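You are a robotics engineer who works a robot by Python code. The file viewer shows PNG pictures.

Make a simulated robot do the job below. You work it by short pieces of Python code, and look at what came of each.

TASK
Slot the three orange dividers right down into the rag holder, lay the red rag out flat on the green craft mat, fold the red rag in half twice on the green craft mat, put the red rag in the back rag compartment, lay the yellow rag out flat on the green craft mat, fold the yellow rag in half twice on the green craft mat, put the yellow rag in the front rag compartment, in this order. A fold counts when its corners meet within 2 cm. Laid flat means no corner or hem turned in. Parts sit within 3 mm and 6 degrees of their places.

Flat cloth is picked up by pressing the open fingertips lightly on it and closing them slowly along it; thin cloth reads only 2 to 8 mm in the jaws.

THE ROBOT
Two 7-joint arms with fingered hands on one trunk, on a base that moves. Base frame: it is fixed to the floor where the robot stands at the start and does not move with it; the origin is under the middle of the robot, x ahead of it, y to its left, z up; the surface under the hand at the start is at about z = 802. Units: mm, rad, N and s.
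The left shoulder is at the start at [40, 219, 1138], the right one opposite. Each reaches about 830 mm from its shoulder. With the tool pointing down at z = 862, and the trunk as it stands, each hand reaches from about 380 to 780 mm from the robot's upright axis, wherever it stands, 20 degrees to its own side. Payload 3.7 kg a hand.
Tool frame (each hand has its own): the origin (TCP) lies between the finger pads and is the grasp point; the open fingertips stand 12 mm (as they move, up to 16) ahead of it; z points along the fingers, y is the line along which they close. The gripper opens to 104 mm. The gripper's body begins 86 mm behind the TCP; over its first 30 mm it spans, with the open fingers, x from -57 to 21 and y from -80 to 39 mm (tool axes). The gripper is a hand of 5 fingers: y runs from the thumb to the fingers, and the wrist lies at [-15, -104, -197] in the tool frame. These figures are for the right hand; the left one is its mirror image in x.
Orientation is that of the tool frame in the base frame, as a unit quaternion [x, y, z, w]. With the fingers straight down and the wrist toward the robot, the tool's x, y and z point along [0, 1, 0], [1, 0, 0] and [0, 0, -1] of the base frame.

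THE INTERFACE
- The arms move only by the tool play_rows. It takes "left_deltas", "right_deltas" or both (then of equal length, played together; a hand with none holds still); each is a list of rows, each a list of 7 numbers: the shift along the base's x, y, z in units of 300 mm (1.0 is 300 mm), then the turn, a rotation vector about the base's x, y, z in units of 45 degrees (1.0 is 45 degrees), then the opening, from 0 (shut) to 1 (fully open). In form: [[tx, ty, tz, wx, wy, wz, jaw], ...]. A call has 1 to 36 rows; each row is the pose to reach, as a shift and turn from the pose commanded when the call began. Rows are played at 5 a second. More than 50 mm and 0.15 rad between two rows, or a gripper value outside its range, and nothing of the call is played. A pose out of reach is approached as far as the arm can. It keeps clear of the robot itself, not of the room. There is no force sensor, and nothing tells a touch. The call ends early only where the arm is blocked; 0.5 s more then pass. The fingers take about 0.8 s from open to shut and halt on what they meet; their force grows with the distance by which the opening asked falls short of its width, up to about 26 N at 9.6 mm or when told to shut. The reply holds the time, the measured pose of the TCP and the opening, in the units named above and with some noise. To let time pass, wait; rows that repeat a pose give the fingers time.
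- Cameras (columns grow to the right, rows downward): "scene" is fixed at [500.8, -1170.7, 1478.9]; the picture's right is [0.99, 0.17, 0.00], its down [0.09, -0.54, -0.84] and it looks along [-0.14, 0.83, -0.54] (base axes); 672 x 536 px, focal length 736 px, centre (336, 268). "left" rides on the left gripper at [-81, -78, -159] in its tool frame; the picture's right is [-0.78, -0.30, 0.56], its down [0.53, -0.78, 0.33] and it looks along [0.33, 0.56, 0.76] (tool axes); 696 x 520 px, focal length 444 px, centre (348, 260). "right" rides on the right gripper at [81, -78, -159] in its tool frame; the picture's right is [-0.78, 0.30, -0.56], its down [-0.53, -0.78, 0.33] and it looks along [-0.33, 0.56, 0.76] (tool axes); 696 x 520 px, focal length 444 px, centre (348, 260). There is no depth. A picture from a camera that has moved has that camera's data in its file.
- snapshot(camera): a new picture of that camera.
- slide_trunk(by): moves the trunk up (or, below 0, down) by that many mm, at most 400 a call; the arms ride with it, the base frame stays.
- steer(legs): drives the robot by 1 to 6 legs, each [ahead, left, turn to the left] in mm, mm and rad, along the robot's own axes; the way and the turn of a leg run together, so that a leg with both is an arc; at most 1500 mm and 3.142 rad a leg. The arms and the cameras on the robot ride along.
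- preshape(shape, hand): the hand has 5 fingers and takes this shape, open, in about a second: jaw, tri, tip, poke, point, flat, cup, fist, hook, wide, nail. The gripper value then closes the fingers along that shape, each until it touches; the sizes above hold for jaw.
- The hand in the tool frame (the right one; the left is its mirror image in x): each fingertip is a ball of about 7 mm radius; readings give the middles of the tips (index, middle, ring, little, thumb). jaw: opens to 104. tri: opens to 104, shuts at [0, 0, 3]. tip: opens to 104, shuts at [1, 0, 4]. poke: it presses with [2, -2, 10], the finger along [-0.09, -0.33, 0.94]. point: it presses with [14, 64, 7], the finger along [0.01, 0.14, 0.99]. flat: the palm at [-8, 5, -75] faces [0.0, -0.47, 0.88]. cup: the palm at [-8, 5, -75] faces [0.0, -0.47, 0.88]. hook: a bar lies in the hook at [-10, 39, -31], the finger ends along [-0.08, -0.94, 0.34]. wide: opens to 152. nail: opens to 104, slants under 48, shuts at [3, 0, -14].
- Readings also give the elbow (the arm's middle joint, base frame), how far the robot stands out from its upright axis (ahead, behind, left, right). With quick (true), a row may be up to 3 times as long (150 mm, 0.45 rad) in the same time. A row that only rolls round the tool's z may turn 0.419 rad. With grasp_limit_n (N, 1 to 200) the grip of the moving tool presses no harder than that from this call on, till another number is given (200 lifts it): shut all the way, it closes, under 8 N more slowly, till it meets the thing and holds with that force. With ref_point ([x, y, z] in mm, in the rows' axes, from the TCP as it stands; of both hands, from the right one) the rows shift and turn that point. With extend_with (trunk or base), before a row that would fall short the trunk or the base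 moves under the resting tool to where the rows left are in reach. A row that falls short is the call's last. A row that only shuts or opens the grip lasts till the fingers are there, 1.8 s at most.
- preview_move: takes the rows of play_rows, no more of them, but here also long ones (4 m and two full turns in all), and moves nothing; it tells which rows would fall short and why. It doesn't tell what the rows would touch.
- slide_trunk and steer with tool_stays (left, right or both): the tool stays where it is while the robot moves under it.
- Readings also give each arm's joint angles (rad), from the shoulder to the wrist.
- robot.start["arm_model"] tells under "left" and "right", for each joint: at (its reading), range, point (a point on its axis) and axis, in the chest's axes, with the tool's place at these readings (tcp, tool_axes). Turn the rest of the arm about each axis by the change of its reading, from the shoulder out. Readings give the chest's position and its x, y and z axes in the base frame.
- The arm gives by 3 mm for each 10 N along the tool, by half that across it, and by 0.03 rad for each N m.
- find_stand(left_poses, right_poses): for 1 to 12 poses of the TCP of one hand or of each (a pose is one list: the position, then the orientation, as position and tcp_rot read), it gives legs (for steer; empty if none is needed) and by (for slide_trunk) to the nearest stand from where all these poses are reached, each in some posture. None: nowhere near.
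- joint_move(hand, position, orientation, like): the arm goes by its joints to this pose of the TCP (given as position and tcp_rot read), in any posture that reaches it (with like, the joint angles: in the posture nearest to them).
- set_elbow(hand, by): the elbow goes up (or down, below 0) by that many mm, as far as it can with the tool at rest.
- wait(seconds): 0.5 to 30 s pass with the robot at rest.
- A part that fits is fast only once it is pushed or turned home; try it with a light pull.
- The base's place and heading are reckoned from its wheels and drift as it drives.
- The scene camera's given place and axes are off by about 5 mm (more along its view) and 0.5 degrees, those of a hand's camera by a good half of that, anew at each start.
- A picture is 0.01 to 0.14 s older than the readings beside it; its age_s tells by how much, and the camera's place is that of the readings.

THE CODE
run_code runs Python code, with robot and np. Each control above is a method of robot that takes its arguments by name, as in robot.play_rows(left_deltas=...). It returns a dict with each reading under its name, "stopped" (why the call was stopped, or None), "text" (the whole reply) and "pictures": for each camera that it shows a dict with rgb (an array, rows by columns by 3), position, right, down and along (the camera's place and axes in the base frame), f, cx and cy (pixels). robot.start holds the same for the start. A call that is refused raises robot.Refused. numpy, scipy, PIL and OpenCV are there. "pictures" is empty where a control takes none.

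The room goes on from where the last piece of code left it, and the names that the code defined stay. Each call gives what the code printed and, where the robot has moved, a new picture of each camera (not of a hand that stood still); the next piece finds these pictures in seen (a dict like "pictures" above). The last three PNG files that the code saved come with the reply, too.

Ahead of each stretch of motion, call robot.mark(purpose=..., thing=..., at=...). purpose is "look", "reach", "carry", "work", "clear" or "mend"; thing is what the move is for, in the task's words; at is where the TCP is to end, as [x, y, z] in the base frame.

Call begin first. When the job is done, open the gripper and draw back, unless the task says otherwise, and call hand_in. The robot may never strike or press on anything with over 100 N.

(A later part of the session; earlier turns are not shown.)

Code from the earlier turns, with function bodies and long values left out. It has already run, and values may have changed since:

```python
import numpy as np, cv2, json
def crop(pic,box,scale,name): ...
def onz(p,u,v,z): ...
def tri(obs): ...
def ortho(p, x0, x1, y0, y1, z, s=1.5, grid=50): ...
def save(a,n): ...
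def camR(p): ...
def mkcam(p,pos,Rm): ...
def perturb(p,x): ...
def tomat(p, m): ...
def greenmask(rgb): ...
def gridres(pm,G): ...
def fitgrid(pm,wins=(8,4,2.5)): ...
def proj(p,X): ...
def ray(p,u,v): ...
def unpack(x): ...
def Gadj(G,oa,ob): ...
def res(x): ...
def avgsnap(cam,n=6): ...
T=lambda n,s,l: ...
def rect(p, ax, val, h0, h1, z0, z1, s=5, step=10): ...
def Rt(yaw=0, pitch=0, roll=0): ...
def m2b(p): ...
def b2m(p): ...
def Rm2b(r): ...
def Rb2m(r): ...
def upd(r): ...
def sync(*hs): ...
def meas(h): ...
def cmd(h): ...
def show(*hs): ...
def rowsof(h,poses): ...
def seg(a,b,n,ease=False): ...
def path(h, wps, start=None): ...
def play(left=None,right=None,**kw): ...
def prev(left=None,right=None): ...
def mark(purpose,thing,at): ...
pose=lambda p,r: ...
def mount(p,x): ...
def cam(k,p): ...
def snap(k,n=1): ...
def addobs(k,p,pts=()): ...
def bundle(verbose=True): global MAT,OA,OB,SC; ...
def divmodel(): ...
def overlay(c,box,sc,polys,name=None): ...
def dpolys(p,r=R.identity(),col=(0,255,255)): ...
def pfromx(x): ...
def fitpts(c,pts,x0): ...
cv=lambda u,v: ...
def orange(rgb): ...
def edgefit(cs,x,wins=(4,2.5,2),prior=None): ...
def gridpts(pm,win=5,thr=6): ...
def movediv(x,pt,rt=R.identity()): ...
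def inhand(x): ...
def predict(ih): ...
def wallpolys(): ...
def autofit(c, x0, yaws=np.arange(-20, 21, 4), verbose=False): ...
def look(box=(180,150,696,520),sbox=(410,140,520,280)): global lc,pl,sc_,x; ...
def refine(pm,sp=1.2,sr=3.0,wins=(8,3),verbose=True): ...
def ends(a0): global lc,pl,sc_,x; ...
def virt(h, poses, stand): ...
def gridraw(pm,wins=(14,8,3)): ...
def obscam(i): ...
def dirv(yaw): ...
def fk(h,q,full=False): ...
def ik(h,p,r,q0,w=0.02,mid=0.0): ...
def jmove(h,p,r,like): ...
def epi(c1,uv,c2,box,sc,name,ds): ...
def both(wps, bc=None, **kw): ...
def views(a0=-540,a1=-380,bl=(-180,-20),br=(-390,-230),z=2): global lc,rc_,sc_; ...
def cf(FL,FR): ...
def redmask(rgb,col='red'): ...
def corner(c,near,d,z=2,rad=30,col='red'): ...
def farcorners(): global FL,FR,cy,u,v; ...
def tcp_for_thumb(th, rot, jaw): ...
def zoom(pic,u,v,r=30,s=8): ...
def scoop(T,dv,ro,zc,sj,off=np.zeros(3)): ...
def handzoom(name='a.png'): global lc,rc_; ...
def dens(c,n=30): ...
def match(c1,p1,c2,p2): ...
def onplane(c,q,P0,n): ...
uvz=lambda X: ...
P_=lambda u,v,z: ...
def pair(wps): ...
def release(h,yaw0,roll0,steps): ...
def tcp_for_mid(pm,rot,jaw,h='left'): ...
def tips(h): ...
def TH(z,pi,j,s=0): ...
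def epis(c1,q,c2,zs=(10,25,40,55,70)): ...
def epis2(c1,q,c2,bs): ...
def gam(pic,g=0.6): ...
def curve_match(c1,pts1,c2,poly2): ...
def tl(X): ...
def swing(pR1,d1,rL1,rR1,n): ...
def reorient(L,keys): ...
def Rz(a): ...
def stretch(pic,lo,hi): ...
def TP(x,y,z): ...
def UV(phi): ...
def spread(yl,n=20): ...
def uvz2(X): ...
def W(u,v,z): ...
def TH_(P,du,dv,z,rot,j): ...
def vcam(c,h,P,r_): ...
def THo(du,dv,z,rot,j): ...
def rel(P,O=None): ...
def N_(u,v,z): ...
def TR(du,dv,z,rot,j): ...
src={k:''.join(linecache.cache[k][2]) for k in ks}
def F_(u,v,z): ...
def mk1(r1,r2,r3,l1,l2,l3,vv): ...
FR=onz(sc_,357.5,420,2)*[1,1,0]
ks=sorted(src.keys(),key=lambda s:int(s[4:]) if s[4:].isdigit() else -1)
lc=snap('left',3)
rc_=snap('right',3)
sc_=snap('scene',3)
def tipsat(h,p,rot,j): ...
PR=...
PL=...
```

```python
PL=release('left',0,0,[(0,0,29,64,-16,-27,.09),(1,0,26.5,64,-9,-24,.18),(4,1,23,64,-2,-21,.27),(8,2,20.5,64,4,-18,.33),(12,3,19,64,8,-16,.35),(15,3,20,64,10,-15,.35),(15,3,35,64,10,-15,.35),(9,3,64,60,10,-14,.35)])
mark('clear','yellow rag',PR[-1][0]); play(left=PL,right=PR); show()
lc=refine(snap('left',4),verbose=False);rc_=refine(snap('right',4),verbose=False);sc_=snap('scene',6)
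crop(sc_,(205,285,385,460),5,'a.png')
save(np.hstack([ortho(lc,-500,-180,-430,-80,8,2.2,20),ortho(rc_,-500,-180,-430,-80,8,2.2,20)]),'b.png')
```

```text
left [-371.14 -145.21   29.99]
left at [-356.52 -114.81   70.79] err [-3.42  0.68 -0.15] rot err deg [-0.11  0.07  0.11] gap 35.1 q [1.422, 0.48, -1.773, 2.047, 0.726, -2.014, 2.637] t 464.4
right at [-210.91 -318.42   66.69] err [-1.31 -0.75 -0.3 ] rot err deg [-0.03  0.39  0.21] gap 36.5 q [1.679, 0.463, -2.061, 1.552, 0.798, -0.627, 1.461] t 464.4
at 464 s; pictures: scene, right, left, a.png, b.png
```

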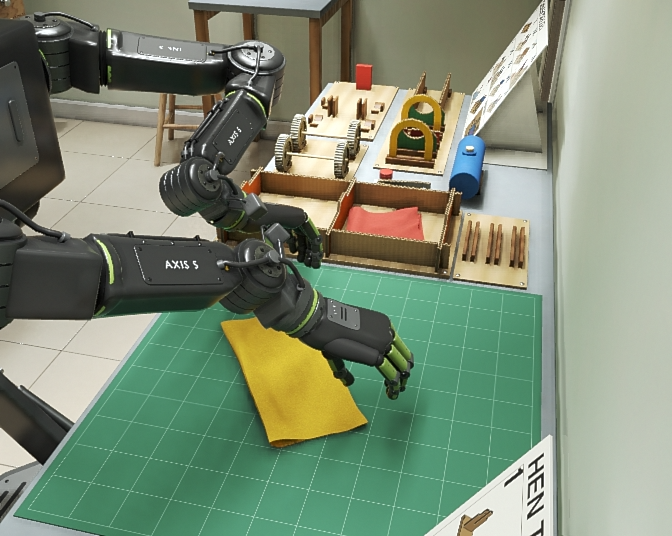

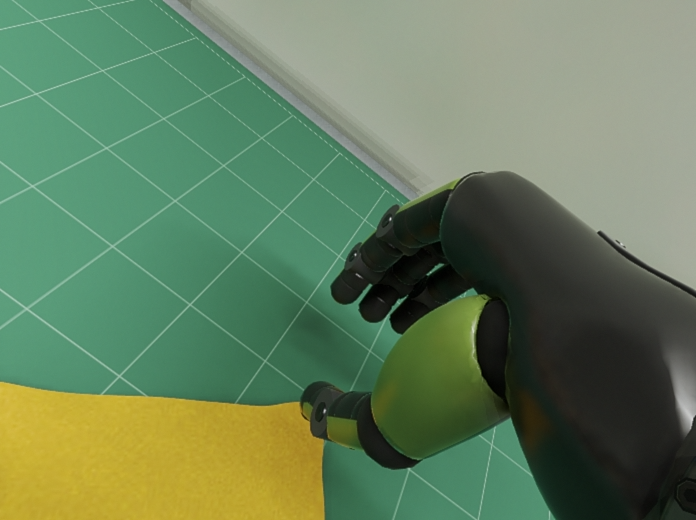

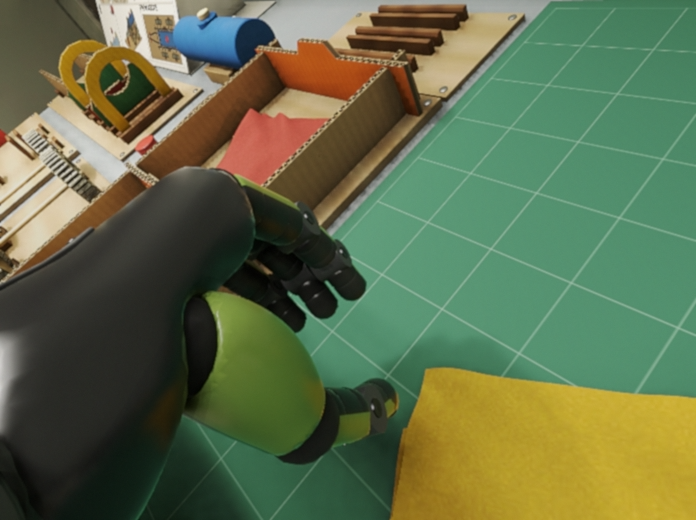

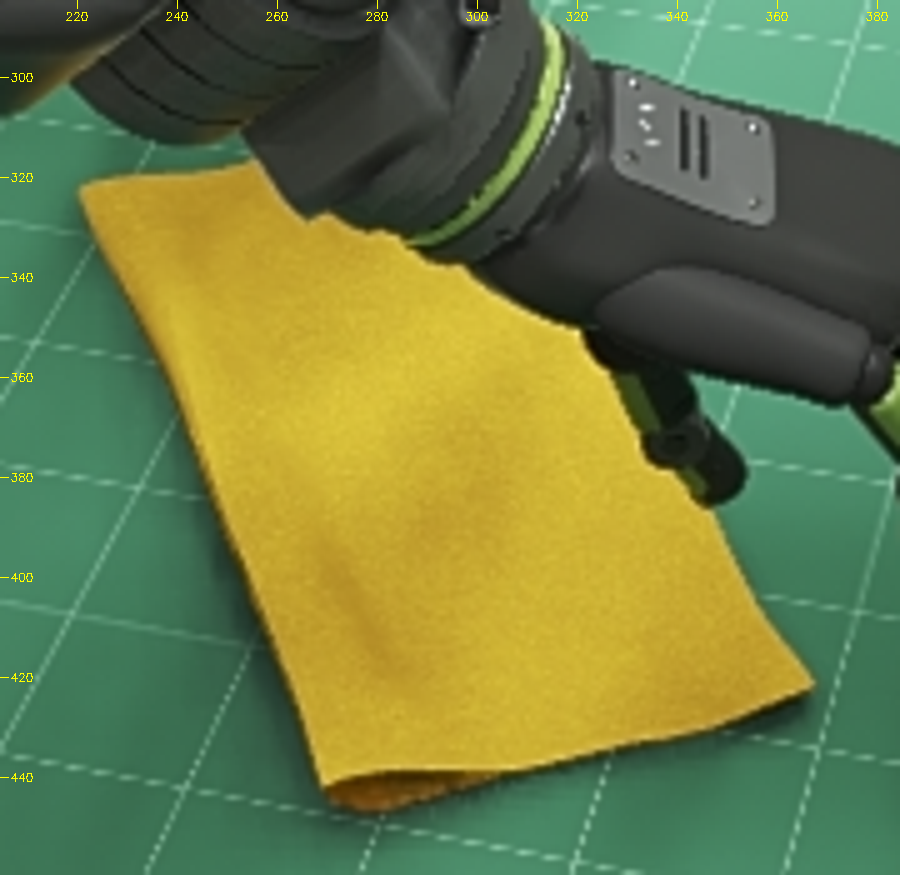

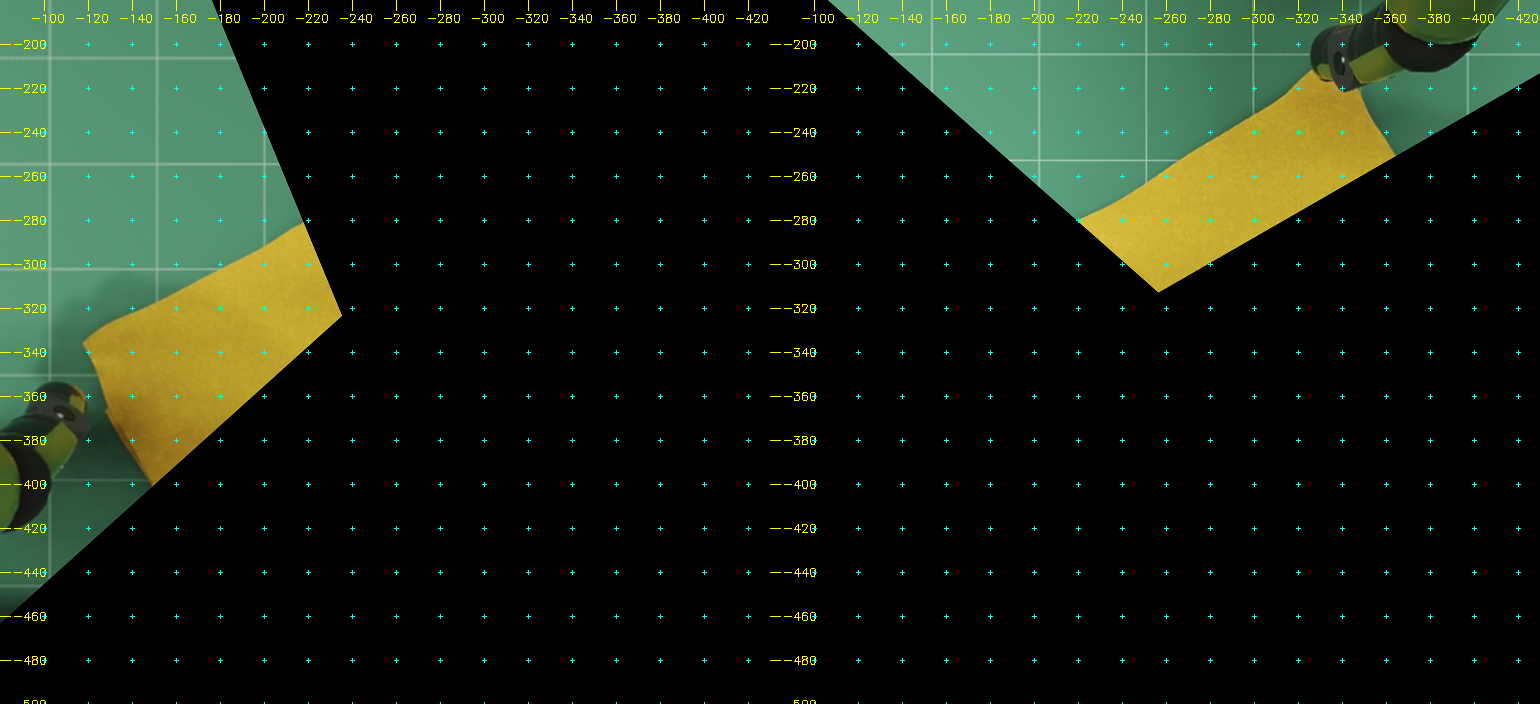

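```python
lc=refine(snap('left',8),verbose=False);rc_=refine(snap('right',8),verbose=False);sc_=snap('scene',10)
crop(lc,(370,350,500,520),6,'a.png'); crop(rc_,(220,370,360,520),6,'b.png'); crop(sc_,(325,390,385,450),14,'c.png')
for z in (2,6,10,14,18):
    print(z,'TL',rel(onz(lc,426,369,z),FR),'notch',rel(onz(lc,403,430,z),FR),'TR',rel(onz(sc_,367.5,422,z),FR))
```

```text
2 TL [245.   21.5   2. ] notch [253.7 -11.7   2. ] TR [-7.5 10.7  2. ]
6 TL [243.7  19.8   6. ] notch [252.3 -12.8   6. ] TR [-11.2   9.1   6. ]
10 TL [242.4  18.2  10. ] notch [250.8 -13.8  10. ] TR [-14.9   7.5  10. ]
14 TL [241.1  16.5  14. ] notch [249.4 -14.9  14. ] TR [-18.6   5.9  14. ]
18 TL [239.8  14.8  18. ] notch [248. -16.  18.] TR [-22.3   4.3  18. ]
at 464 s; pictures: a.png, b.png, c.png
```

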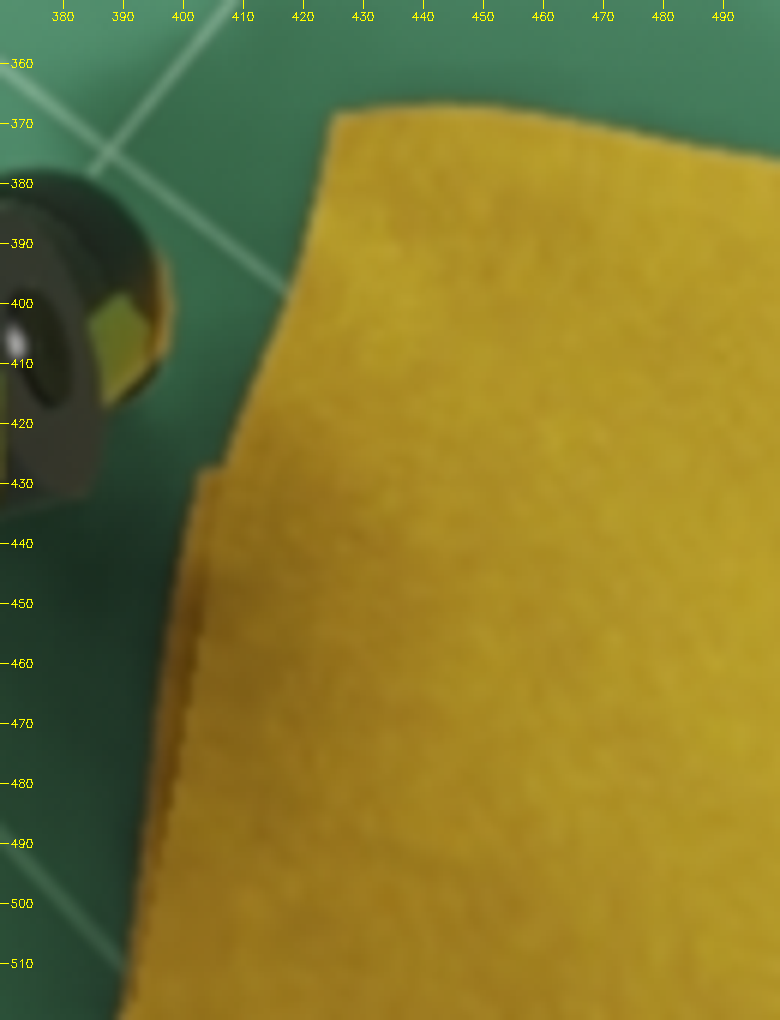

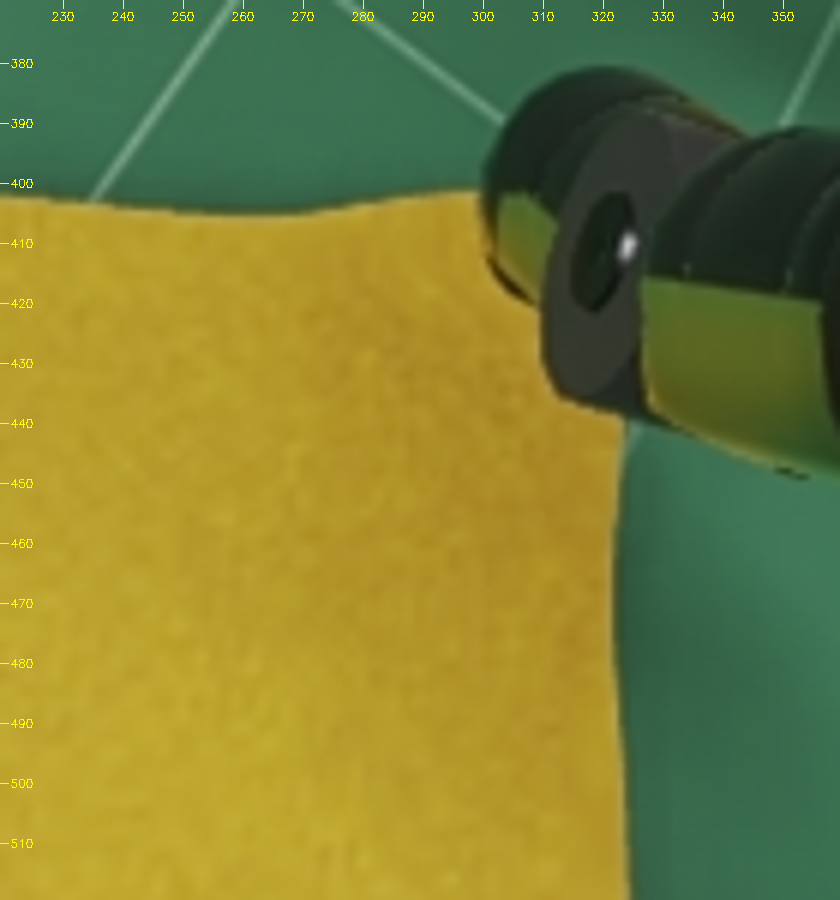

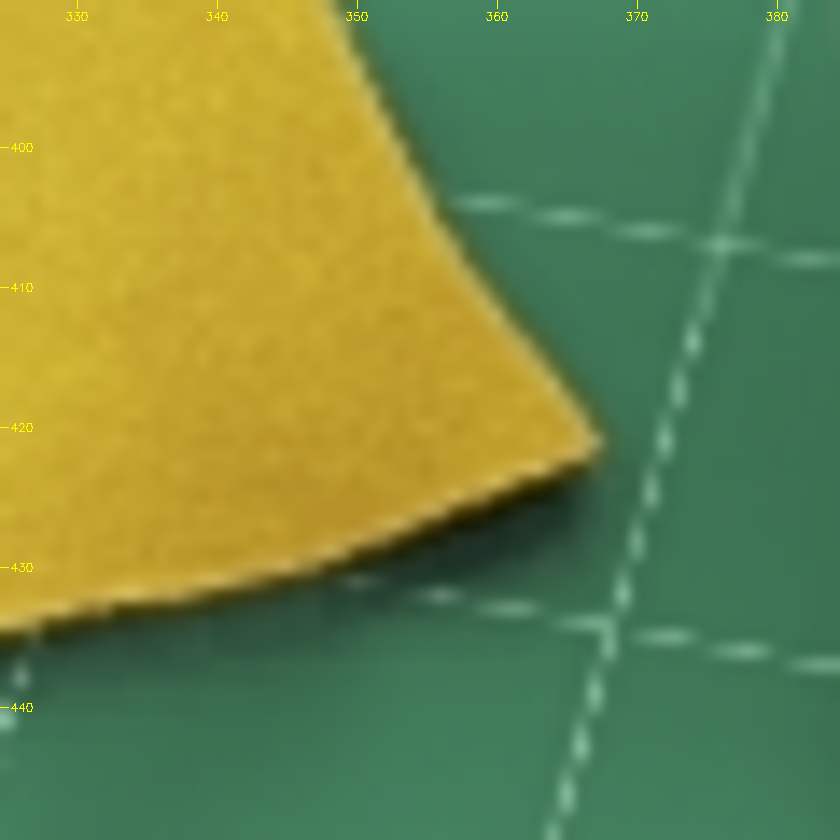

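```python
X=tri([(rc_,327,399),(sc_,367.5,421.5)]);print(X,rel(X[0],FR))
import linecache
allk=[k for k in linecache.cache if 'code' in k and len(k)<30]
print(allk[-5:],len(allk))
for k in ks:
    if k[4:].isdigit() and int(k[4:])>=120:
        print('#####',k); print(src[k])
```

```text
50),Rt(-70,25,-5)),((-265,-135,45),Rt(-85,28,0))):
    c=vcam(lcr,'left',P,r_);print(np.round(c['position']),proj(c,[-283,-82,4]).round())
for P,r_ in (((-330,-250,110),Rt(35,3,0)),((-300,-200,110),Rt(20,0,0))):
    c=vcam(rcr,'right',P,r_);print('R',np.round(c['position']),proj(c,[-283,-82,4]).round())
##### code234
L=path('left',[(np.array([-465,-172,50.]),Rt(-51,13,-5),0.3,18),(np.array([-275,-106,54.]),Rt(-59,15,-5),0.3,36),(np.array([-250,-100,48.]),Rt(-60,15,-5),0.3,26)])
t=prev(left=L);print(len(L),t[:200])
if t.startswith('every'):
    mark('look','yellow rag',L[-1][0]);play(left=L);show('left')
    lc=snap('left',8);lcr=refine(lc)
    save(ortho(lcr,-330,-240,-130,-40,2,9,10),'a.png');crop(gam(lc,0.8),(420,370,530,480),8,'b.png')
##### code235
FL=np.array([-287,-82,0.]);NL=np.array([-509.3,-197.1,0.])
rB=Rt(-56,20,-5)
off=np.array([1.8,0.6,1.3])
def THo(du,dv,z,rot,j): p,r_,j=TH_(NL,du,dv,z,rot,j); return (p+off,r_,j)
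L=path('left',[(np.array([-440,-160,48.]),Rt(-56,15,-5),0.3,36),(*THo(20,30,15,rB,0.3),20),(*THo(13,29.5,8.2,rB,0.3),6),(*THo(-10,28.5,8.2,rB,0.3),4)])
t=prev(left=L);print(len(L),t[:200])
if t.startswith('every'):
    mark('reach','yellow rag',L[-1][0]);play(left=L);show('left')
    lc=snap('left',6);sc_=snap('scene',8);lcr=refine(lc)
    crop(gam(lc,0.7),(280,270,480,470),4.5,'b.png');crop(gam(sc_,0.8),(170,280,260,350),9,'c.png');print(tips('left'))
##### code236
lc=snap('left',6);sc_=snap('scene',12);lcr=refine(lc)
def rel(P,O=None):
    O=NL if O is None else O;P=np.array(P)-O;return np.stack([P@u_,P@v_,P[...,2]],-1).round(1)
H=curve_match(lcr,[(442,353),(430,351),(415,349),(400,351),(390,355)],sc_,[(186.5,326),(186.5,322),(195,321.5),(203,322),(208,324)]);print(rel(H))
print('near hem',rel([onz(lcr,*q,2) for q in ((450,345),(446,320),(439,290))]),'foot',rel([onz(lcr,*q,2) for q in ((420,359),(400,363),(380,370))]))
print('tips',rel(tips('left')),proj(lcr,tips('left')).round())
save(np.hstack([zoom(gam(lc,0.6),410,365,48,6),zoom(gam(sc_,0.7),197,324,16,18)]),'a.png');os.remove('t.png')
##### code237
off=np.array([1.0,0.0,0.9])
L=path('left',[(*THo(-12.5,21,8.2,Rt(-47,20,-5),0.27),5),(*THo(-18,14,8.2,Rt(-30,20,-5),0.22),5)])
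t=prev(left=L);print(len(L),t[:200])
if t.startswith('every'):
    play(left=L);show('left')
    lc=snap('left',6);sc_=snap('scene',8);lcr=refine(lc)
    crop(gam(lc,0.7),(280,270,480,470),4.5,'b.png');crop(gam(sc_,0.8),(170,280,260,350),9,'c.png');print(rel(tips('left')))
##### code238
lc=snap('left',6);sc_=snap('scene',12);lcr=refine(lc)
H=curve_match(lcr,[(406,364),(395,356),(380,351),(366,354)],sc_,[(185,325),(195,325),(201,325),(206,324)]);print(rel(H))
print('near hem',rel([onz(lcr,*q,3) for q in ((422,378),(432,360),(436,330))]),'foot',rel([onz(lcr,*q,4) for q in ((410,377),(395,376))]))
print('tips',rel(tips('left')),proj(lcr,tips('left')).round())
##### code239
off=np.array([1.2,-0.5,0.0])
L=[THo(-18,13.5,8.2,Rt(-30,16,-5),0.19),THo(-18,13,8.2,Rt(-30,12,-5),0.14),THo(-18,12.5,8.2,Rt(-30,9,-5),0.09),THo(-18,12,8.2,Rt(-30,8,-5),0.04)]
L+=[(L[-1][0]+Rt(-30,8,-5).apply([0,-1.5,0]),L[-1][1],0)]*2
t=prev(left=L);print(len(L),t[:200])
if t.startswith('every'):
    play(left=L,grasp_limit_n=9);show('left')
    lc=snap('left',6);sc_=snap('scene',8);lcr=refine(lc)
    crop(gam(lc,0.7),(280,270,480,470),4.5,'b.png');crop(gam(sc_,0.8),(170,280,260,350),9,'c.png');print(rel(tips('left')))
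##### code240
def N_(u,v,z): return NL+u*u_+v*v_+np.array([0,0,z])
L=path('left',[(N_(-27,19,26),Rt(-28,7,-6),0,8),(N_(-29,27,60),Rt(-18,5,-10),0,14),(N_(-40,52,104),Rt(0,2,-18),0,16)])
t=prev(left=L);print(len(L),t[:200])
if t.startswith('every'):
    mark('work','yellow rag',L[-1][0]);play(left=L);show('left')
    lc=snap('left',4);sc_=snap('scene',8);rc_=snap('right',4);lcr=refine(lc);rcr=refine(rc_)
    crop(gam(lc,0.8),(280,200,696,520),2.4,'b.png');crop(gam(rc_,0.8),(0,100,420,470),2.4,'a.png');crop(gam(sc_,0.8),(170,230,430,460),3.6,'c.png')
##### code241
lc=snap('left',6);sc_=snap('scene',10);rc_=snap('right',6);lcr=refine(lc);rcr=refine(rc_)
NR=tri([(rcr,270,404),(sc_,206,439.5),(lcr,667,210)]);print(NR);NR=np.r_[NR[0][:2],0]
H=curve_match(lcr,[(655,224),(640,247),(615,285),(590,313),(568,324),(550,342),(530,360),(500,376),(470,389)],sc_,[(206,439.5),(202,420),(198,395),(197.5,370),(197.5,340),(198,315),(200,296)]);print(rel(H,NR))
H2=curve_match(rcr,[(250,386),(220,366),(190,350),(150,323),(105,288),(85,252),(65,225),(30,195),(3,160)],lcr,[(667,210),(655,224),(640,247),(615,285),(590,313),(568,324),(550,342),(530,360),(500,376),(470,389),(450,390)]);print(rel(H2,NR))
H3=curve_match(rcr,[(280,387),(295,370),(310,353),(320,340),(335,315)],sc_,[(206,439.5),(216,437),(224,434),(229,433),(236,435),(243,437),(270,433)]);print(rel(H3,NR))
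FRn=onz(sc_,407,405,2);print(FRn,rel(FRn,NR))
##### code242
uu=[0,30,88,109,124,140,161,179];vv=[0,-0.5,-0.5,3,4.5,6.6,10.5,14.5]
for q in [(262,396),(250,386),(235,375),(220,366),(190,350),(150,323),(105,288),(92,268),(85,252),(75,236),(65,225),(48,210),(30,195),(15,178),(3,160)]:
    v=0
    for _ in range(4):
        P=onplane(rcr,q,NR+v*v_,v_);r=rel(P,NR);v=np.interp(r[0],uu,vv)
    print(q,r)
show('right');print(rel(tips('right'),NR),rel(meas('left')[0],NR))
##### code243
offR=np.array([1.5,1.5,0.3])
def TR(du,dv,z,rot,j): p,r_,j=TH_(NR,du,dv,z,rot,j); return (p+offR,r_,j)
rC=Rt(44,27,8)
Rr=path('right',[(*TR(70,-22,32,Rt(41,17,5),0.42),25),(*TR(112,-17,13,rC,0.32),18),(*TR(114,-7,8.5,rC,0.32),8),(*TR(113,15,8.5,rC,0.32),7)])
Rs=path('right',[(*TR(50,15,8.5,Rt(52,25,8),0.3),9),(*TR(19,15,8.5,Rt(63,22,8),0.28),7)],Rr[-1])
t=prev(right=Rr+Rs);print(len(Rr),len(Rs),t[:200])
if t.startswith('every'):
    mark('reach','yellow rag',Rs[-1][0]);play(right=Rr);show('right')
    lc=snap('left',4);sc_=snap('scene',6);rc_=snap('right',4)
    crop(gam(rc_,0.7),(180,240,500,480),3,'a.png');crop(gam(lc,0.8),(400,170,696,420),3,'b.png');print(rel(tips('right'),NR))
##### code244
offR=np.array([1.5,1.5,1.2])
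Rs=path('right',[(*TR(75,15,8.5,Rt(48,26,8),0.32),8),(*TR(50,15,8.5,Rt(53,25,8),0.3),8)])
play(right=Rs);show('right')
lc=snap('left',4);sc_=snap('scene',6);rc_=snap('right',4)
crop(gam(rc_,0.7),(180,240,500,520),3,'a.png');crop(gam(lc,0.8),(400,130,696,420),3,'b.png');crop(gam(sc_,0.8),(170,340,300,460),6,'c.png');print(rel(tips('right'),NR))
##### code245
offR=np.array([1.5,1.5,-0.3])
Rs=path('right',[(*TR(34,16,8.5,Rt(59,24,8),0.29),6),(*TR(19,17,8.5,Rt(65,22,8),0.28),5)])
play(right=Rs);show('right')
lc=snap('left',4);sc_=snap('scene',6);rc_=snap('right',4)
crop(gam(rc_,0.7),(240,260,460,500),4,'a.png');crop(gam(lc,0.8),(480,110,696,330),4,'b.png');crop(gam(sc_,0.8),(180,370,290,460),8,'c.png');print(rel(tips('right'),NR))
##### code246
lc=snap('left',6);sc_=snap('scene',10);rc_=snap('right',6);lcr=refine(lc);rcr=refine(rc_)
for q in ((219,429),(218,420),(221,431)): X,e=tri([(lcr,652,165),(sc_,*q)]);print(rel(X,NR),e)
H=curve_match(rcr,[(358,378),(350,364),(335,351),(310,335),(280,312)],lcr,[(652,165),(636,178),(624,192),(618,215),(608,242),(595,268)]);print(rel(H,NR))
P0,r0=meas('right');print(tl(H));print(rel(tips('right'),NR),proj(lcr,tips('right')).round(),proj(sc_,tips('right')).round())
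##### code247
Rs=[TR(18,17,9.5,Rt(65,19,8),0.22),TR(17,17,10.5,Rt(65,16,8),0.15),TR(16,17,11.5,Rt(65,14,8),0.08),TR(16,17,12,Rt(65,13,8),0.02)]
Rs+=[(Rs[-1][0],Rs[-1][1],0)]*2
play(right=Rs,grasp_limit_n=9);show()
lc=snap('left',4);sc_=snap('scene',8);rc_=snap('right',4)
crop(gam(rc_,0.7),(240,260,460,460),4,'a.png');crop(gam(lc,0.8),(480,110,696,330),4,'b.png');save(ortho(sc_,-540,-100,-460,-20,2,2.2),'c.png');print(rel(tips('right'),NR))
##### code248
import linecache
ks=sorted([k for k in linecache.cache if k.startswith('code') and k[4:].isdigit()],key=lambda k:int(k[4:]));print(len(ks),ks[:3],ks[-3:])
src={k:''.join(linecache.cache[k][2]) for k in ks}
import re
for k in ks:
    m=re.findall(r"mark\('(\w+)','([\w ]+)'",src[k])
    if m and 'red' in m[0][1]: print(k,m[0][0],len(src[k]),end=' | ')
at 464 s; pictures: none, as the robot has not moved
```

```python
X=tri([(rc_,327,399),(sc_,367.5,421.5)]);print(X,rel(X[0],FR))
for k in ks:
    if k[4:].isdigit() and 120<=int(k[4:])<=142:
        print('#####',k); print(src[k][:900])
```

```text
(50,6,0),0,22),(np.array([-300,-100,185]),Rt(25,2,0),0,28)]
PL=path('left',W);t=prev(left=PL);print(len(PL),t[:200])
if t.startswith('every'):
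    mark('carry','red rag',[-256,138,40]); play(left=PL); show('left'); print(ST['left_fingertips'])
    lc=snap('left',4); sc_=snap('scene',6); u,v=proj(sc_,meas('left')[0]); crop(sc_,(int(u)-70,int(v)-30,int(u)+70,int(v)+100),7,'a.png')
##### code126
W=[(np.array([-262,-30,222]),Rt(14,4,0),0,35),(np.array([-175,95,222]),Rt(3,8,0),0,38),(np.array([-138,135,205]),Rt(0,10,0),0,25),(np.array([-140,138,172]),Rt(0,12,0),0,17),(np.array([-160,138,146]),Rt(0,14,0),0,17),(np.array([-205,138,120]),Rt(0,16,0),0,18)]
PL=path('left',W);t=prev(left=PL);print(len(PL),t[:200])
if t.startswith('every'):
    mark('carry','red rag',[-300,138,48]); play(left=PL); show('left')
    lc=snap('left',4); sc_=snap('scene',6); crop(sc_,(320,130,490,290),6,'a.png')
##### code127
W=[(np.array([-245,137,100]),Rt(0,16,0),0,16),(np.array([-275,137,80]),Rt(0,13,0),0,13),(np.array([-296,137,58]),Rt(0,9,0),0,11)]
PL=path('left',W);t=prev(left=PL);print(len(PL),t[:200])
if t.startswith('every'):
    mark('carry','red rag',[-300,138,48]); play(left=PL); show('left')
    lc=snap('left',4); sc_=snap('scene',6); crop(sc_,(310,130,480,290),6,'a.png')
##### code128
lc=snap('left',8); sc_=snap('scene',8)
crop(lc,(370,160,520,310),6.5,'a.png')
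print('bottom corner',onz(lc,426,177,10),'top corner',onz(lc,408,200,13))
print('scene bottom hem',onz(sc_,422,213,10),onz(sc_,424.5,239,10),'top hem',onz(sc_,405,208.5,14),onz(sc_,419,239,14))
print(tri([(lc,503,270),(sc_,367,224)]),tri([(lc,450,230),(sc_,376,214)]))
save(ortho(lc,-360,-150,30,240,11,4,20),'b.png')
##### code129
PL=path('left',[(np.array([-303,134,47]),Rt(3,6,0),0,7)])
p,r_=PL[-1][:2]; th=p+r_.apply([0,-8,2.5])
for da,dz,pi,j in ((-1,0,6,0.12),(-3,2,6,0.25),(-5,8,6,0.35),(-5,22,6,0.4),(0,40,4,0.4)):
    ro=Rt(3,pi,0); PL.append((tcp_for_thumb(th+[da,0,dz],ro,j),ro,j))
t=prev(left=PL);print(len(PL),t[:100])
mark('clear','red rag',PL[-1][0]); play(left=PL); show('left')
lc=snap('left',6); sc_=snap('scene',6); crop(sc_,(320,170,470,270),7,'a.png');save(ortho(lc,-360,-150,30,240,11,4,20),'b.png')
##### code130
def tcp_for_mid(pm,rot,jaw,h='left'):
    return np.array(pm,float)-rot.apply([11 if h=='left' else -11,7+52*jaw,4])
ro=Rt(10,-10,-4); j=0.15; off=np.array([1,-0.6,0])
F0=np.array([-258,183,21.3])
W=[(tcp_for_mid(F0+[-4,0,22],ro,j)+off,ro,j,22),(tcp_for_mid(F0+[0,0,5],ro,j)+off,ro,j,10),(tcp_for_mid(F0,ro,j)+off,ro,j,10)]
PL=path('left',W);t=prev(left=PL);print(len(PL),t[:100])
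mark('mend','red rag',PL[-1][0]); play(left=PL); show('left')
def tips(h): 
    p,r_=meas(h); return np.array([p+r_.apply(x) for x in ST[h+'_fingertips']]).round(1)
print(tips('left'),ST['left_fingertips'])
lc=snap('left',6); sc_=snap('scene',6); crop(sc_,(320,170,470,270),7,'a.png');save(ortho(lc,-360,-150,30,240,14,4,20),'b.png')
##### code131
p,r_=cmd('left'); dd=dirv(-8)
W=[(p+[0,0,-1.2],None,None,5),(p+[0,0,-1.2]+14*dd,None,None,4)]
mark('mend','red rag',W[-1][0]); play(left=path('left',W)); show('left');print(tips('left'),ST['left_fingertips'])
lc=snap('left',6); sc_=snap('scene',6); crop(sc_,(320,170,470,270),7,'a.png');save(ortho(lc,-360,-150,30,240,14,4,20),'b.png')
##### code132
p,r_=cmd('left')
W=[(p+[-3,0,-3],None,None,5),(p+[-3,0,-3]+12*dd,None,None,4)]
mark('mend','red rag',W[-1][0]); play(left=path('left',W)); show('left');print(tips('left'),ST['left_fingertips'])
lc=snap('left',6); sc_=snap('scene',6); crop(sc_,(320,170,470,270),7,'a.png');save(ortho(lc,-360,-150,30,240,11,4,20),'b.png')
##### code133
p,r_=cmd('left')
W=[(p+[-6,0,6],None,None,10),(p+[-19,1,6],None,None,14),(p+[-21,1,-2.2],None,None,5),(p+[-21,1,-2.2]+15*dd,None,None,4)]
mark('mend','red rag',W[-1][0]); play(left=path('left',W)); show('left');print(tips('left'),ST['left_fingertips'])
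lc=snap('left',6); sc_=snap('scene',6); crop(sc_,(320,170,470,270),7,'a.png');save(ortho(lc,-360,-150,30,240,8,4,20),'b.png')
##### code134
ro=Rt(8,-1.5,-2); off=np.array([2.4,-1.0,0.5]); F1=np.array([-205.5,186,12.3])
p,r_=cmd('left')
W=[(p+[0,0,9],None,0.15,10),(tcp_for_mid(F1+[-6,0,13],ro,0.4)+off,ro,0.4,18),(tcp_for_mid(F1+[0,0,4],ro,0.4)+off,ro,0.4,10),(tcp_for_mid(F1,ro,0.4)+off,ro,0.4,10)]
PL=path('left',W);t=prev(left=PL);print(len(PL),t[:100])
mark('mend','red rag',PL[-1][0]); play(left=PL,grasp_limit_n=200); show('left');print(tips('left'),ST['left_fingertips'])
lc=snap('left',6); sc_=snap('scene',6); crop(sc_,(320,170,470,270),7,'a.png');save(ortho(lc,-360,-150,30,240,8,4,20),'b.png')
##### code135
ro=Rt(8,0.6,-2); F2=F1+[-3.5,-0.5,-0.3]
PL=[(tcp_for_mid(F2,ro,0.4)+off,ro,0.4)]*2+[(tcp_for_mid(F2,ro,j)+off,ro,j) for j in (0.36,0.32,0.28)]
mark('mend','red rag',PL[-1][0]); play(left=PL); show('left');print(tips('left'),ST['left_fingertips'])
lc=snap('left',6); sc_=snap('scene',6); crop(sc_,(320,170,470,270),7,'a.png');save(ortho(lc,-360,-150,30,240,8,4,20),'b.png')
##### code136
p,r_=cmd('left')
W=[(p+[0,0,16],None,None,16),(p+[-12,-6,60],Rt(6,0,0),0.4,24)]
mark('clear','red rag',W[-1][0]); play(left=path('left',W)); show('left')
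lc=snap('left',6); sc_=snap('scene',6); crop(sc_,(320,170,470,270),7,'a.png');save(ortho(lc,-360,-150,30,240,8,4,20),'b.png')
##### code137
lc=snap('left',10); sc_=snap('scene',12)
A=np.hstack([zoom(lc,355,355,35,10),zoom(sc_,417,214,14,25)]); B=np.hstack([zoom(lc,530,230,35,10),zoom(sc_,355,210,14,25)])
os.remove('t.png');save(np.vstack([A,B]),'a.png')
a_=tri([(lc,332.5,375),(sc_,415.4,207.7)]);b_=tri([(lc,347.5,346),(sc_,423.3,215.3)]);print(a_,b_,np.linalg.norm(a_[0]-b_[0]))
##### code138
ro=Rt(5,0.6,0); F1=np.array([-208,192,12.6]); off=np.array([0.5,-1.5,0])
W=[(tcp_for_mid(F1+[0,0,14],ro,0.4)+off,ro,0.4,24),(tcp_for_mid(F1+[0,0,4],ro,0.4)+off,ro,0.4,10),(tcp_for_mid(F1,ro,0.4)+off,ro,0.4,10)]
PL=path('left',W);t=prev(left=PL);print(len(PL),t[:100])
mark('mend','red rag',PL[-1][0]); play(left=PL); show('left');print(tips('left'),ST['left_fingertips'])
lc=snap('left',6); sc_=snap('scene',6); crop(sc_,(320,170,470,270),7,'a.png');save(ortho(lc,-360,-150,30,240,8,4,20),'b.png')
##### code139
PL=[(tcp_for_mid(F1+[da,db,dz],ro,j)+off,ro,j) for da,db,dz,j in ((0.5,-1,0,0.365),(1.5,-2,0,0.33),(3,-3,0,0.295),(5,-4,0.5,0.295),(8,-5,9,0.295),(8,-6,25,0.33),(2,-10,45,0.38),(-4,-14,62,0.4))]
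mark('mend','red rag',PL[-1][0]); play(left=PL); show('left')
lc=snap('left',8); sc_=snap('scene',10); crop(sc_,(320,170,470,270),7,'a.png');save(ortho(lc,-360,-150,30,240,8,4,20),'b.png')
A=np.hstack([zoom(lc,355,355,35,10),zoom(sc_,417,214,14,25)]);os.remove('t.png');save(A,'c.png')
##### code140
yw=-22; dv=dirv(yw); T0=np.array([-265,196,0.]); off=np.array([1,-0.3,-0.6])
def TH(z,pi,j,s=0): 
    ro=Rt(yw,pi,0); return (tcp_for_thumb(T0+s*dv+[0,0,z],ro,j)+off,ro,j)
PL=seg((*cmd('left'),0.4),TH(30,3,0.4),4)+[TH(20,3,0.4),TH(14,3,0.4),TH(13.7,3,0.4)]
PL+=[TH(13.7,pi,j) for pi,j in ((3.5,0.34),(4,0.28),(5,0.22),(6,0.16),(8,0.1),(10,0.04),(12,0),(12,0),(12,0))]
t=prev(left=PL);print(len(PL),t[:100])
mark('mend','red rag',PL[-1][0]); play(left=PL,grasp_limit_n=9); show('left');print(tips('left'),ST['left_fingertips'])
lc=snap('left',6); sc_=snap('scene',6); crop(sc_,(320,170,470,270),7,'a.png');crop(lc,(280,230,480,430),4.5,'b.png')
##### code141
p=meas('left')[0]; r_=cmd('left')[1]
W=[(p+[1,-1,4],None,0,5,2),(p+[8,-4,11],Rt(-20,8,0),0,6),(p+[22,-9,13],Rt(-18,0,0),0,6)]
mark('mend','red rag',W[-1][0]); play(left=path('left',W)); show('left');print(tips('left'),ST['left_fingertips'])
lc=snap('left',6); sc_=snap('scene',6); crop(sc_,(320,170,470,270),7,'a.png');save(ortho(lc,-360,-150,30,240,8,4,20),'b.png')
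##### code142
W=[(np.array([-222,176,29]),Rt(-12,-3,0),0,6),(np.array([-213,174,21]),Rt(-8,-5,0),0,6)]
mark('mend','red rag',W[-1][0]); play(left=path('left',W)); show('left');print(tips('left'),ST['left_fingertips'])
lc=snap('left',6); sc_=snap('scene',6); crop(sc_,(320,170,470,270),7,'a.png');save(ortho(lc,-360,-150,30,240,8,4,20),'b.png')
at 464 s; pictures: none, as the robot has not moved
```

```python
X=tri([(rc_,327,399),(sc_,367.5,421.5)]);print(X,rel(X[0],FR))
print('fold L end',rel(onz(sc_,221,322,10),FR),rel(onz(sc_,221,322,14),FR),'fold R end',rel(onz(sc_,269,442,7),FR))
print('fold mid',[rel(onz(sc_,*q,6),FR) for q in ((228,337),(238,360),(246,380),(254,400),(262,420))])
for z in (4,12): print(z,[rel(onz(lc,*q,z),FR).tolist() for q in ((426,369),(445,366.5),(470,370),(500,376),(550,383),(600,390),(690,398))])
for z in (4,12): print(z,[rel(onz(lc,*q,z),FR).tolist() for q in ((423,383),(418,399),(412,413),(407,428),(404,450),(400,480),(392,510))])
for z in (4,12): print(z,[rel(onz(rc_,*q,z),FR).tolist() for q in ((3,383),(50,391),(110,395),(170,399),(230,403),(265,405),(300,401))])
crop(gam(lc,0.7),(330,300,696,520),3,'a.png')
```

```text
(array([-203.2, -338.7,   10.4]), [1.0, 1.0]) [-14.2   8.7  10.4]
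fold L end [ 249.5 -121.6   10. ] [ 244.3 -122.5   14. ] fold R end [  -3.6 -117.7    7. ]
fold mid [array([ 216. , -118.9,    6. ]), array([ 160.8, -117.2,    6. ]), array([ 116.6, -116.7,    6. ]), array([  75.2, -116.3,    6. ]), array([  36.5, -115.8,    6. ])]
4 [[244.3, 20.7, 4.0], [234.1, 22.4, 4.0], [221.0, 20.8, 4.0], [206.2, 18.0, 4.0], [183.5, 15.4, 4.0], [163.1, 12.9, 4.0], [130.5, 11.1, 4.0]]
12 [[241.8, 17.3, 12.0], [231.9, 18.9, 12.0], [219.3, 17.4, 12.0], [205.0, 14.8, 12.0], [183.2, 12.2, 12.0], [163.5, 9.9, 12.0], [132.1, 8.1, 12.0]]
4 [[245.2, 12.8, 4.0], [246.9, 4.1, 4.0], [249.3, -3.4, 4.0], [251.0, -11.1, 4.0], [251.2, -21.7, 4.0], [251.4, -35.4, 4.0], [253.5, -48.4, 4.0]]
12 [[242.6, 9.7, 12.0], [244.3, 1.3, 12.0], [246.6, -5.8, 12.0], [248.2, -13.3, 12.0], [248.4, -23.5, 12.0], [248.6, -36.7, 12.0], [250.7, -49.3, 12.0]]
4 [[127.0, 10.5, 4.0], [110.5, 8.3, 4.0], [88.2, 8.0, 4.0], [63.4, 7.6, 4.0], [35.5, 7.1, 4.0], [17.7, 7.0, 4.0], [-1.7, 10.1, 4.0]]
12 [[125.9, 7.8, 12.0], [110.0, 5.7, 12.0], [88.6, 5.4, 12.0], [64.6, 5.0, 12.0], [37.8, 4.6, 12.0], [20.6, 4.5, 12.0], [2.0, 7.4, 12.0]]
at 464 s; pictures: a.png
```

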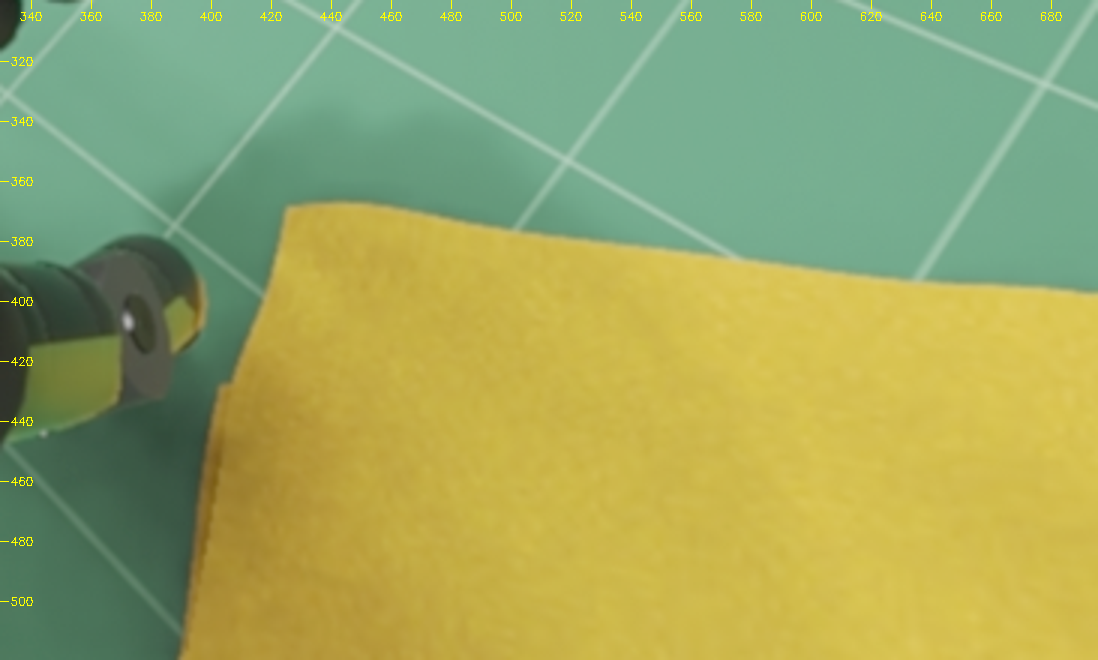

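```python
lc0=lc
rS=Rt(-57,20,-3)
pS=tcp_for_thumb(F_(274,6,27),rS,0.34)
L=path('left',[(np.array([-372,-112,80.]),Rt(22,8,-12),0.35,30),(np.array([-372,-108,74.]),Rt(-20,12,-6),0.35,30),(pS,rS,0.34,18)])
t=prev(left=L);print(len(L),pS,t[:300])
if t.startswith('every'):
    mark('mend','yellow rag',pS);play(left=L);show('left')
    lc=refine(snap('left',6),verbose=False);sc_=snap('scene',6)
    crop(gam(lc,0.8),(280,240,560,480),3.5,'b.png');print(rel(tips('left'),FR))
```

```text
17 [-350.89 -118.76   38.13] every row is in reach
left fingertips at the last pose, as now bent (base frame): [[313.0, -293.0, 846.0], [329.0, -286.0, 846.0], [343.0, -277.0, 849.0], [355.0, -268.0, 860.0], [295.0, -248.0, 830.0]]
left at [-352.97 -119.36   37.99] err [-2.08 -0.6  -0.14] rot err deg [ 0.2  -0.02  0.1 ] gap 35.3 q [1.747, 0.96, -2.347, 1.89, 0.405, 0.101, 1.051] t 468.4
[[226.7  -3.2  42.2]
 [225.7  14.5  43.1]
 [225.9  31.6  45.8]
 [228.7  46.   57.3]
 [275.    3.   26.5]]
at 468 s; pictures: scene, left, b.png
```

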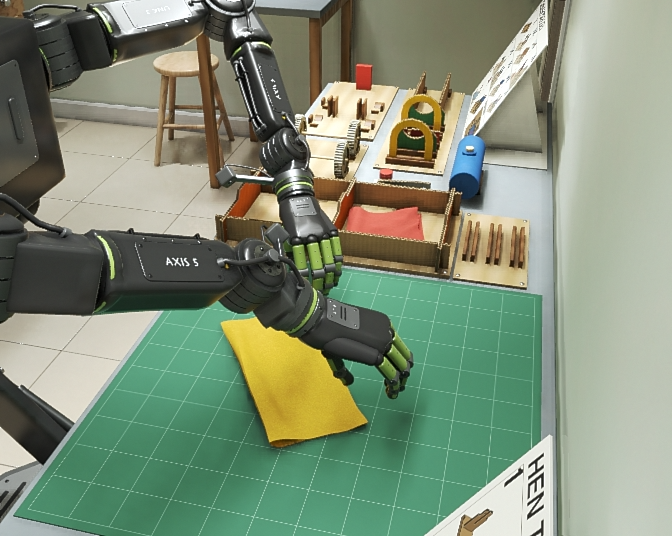

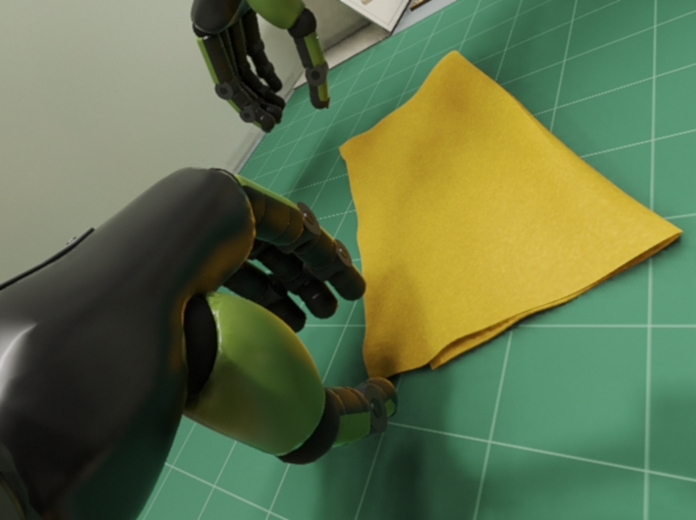

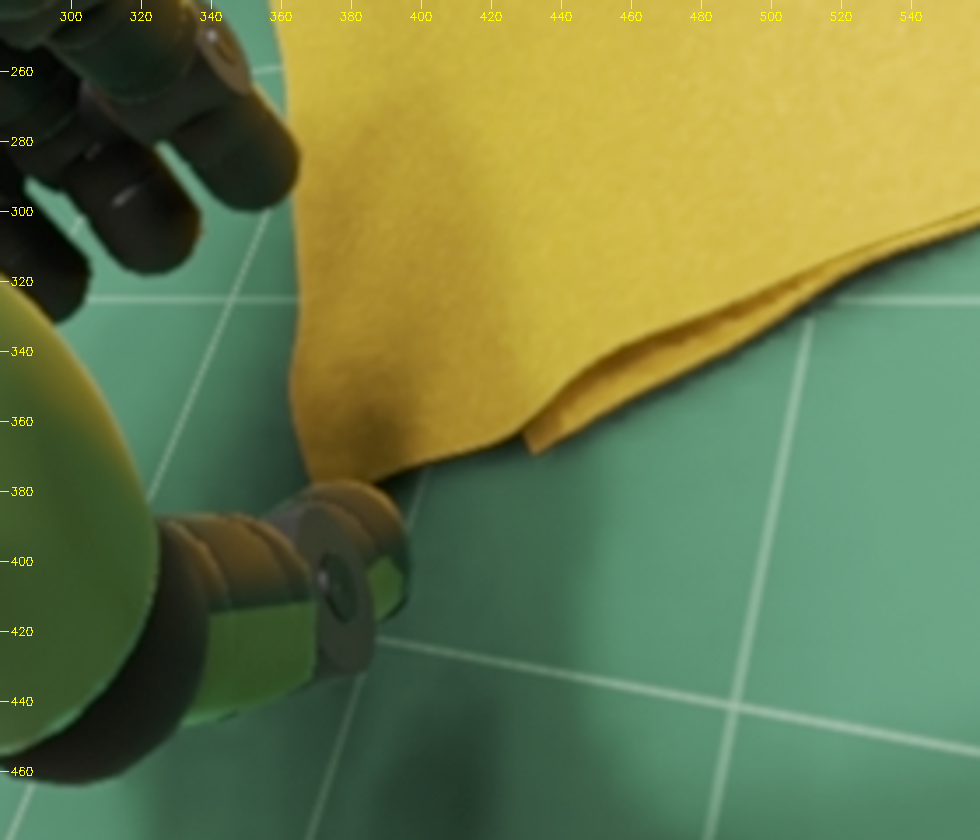

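```python
for nm,o in (('bottom FL',[(lc0,402.5,428),(lc,432.5,369.5)]),('top FL',[(lc0,426,369),(lc,371,383)]),('top FR',[(sc_,367.5,421.5),(lc,339,149)]),('foldL',[(sc_,221,322),(lc,682,233)])):
    X=tri(o);print(nm,rel(X[0],FR),X[1])
H=curve_match(lc0,[(423,383),(418,399),(412,413),(407,428),(404,450),(400,480),(394,505)],lc,[(371,383),(392,376),(410,370),(425,364),(435,356),(445,346),(460,338),(490,326),(520,313),(560,298)]);print('top left hem',rel(H,FR))
H=curve_match(lc0,[(402.5,428),(399,450),(395,480),(392,500)],lc,[(432.5,369.5),(445,361),(470,349),(495,336),(515,323),(530,314),(560,302)]);print('bot left hem',rel(H,FR))
H=curve_match(lc0,[(435,367),(445,366.5),(470,370),(500,376),(550,383),(600,390),(690,398)],lc,[(371,383),(367,373),(363,360),(362.5,348),(365,330),(364.5,305),(362,275),(358,245),(357,215),(351,190),(346,162)]);print('top far hem',rel(H,FR))
save(ortho(lc,-500,-180,-430,-80,6,3,20),'a.png')
```

```text
bottom FL [254.4 -10.5   1.1] [0.0, 0.0]
top FL [245.1  21.7   1.5] [0.0, 0.0]
top FR [-10.    9.6   5.7] [0.1, 0.1]
foldL [ 255.2 -121.2    5.9] [0.5, 0.5]
(423, 383) [-341.7 -118.2    1. ] [384.8 378.4] 0.0
(418, 399) [-350.1 -121.6    1.1] [400.7 373.1] 0.0
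(412, 413) [-357.8 -124.2    2.1] [414.7 368.1] 0.0
(407, 428) [-365.3 -127.6    3.5] [428.8 361. ] 0.0
(404, 450) [-374.3 -134.6    6.4] [447.1 344.9] 0.0
(400, 480) [-385.8 -141.6    5.8] [474.5 332.2] 0.0
(394, 505) [-395.5 -146.3    5.9] [497.2 322.9] 0.2
top left hem [[246.1  14.    1. ]
 [247.9   5.1   1.1]
 [250.   -2.8   2.1]
 [251.2 -10.9   3.5]
 [250.3 -22.3   6.4]
 [250.8 -35.7   5.8]
 [252.2 -46.4   5.9]]
(402.5, 428) [-366.7 -124.7    1.1] [432.5 369.5] 0.0
(399, 450) [-376.  -130.8    2.1] [452.8 357.3] 0.0
(395, 480) [-387.6 -138.2    2. ] [480.3 343.6] 0.0
(392, 500) [-395.  -143.     2.4] [498.4 333.8] 0.0
bot left hem [[254.4 -10.5   1.1]
 [254.4 -21.6   2.1]
 [254.6 -35.3   2. ]
 [254.7 -44.2   2.4]]
(435, 367) [-332.6 -122.4   10.1] [363.1 360.4] 0.0
(445, 366.5) [-327.2 -121.5   -0.8] [366.6 371.7] 0.0
(470, 370) [-322.2 -135.4    3.8] [363.2 343. ] 0.0
(500, 376) [-315.5 -148.3    1. ] [364.9 324.8] 0.0
(550, 383) [-305.1 -168.8    0.4] [363.7 295.7] 0.0
(600, 390) [-297.2 -188.3    4.6] [360.9 266.7] 0.0
(690, 398) [-280.2 -216.4    2.8] [357.8 237.8] 0.0
top far hem [[237.6  19.3  10.1]
 [235.4  24.3  -0.8]
 [221.1  20.9   3.8]
 [206.6  19.4   1. ]
 [183.8  16.8   0.4]
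 [163.1  12.7   4.6]
 [130.3  11.5   2.8]]
at 468 s; pictures: a.png
```

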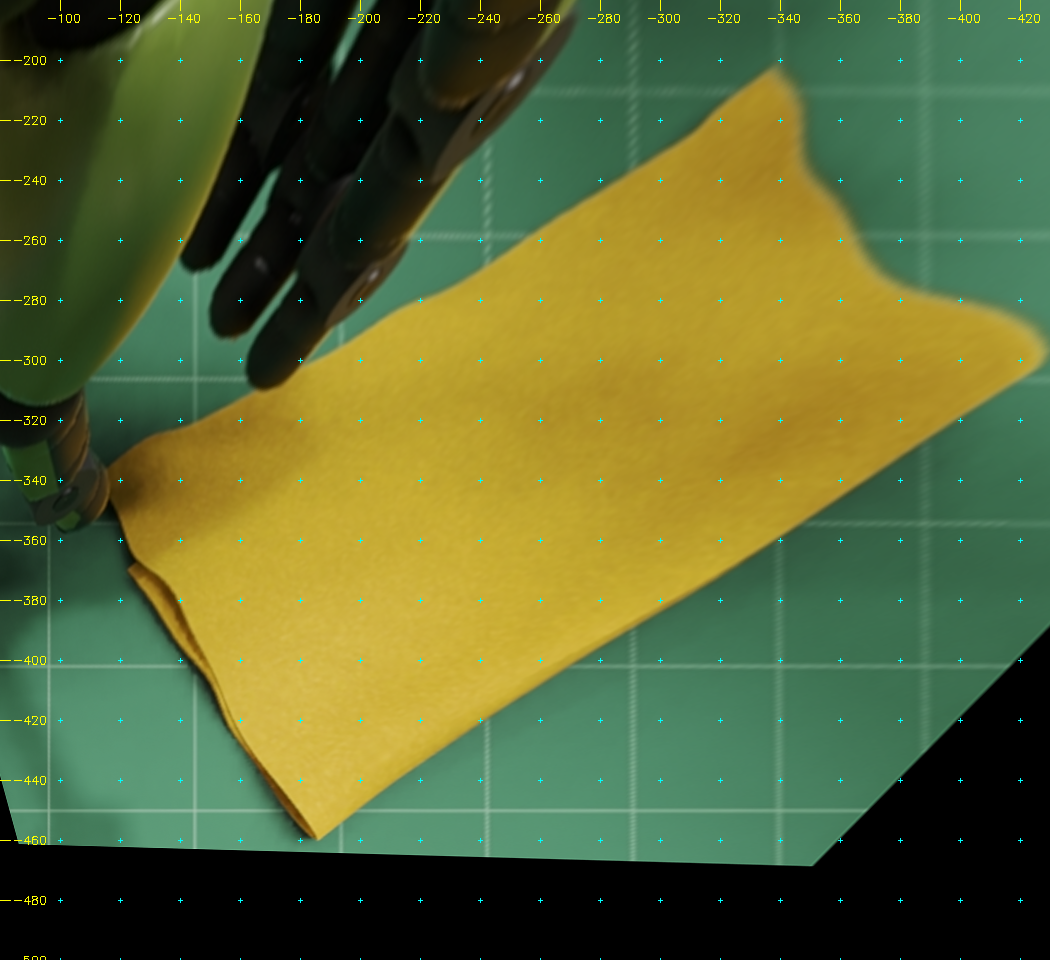

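```python
offL=np.array([2.4,0.9,0.3])
def TL(u,v,z,rot,j): p,r_,j=TH_(FR,u,v,z,rot,j); return (p+offL,r_,j)
rS=Rt(-57,18,-3)
L=path('left',[(*TL(263,7,13,rS,0.32),10),(*TL(257,7,8.0,rS,0.3),5),(*TL(240,7,8.0,rS,0.28),4)])
t=prev(left=L);print(len(L),t[:100])
if t.startswith('every'):
    mark('mend','yellow rag',L[-1][0]);play(left=L);show('left')
    lc=refine(snap('left',6),verbose=False);sc_=snap('scene',6)
    crop(gam(lc,0.7),(290,280,510,450),4.5,'b.png');print(rel(tips('left'),FR))
```

```text
9 every row is in reach
left fingertips at the last pose, as now bent (base frame): [[332.0, -319.0, 8
left at [-333.63 -142.29   17.39] err [-3.23  1.26 -0.25] rot err deg [0.02 0.25 0.16] gap 29.4 q [1.674, 0.833, -2.3, 1.784, 0.435, 0.08, 1.073] t 470.5
[[199.4   1.6  21.4]
 [199.5  18.2  20. ]
 [199.4  34.1  22.3]
 [200.5  49.3  34.6]
 [240.9   7.7   8. ]]
at 470 s; pictures: scene, left, b.png
```

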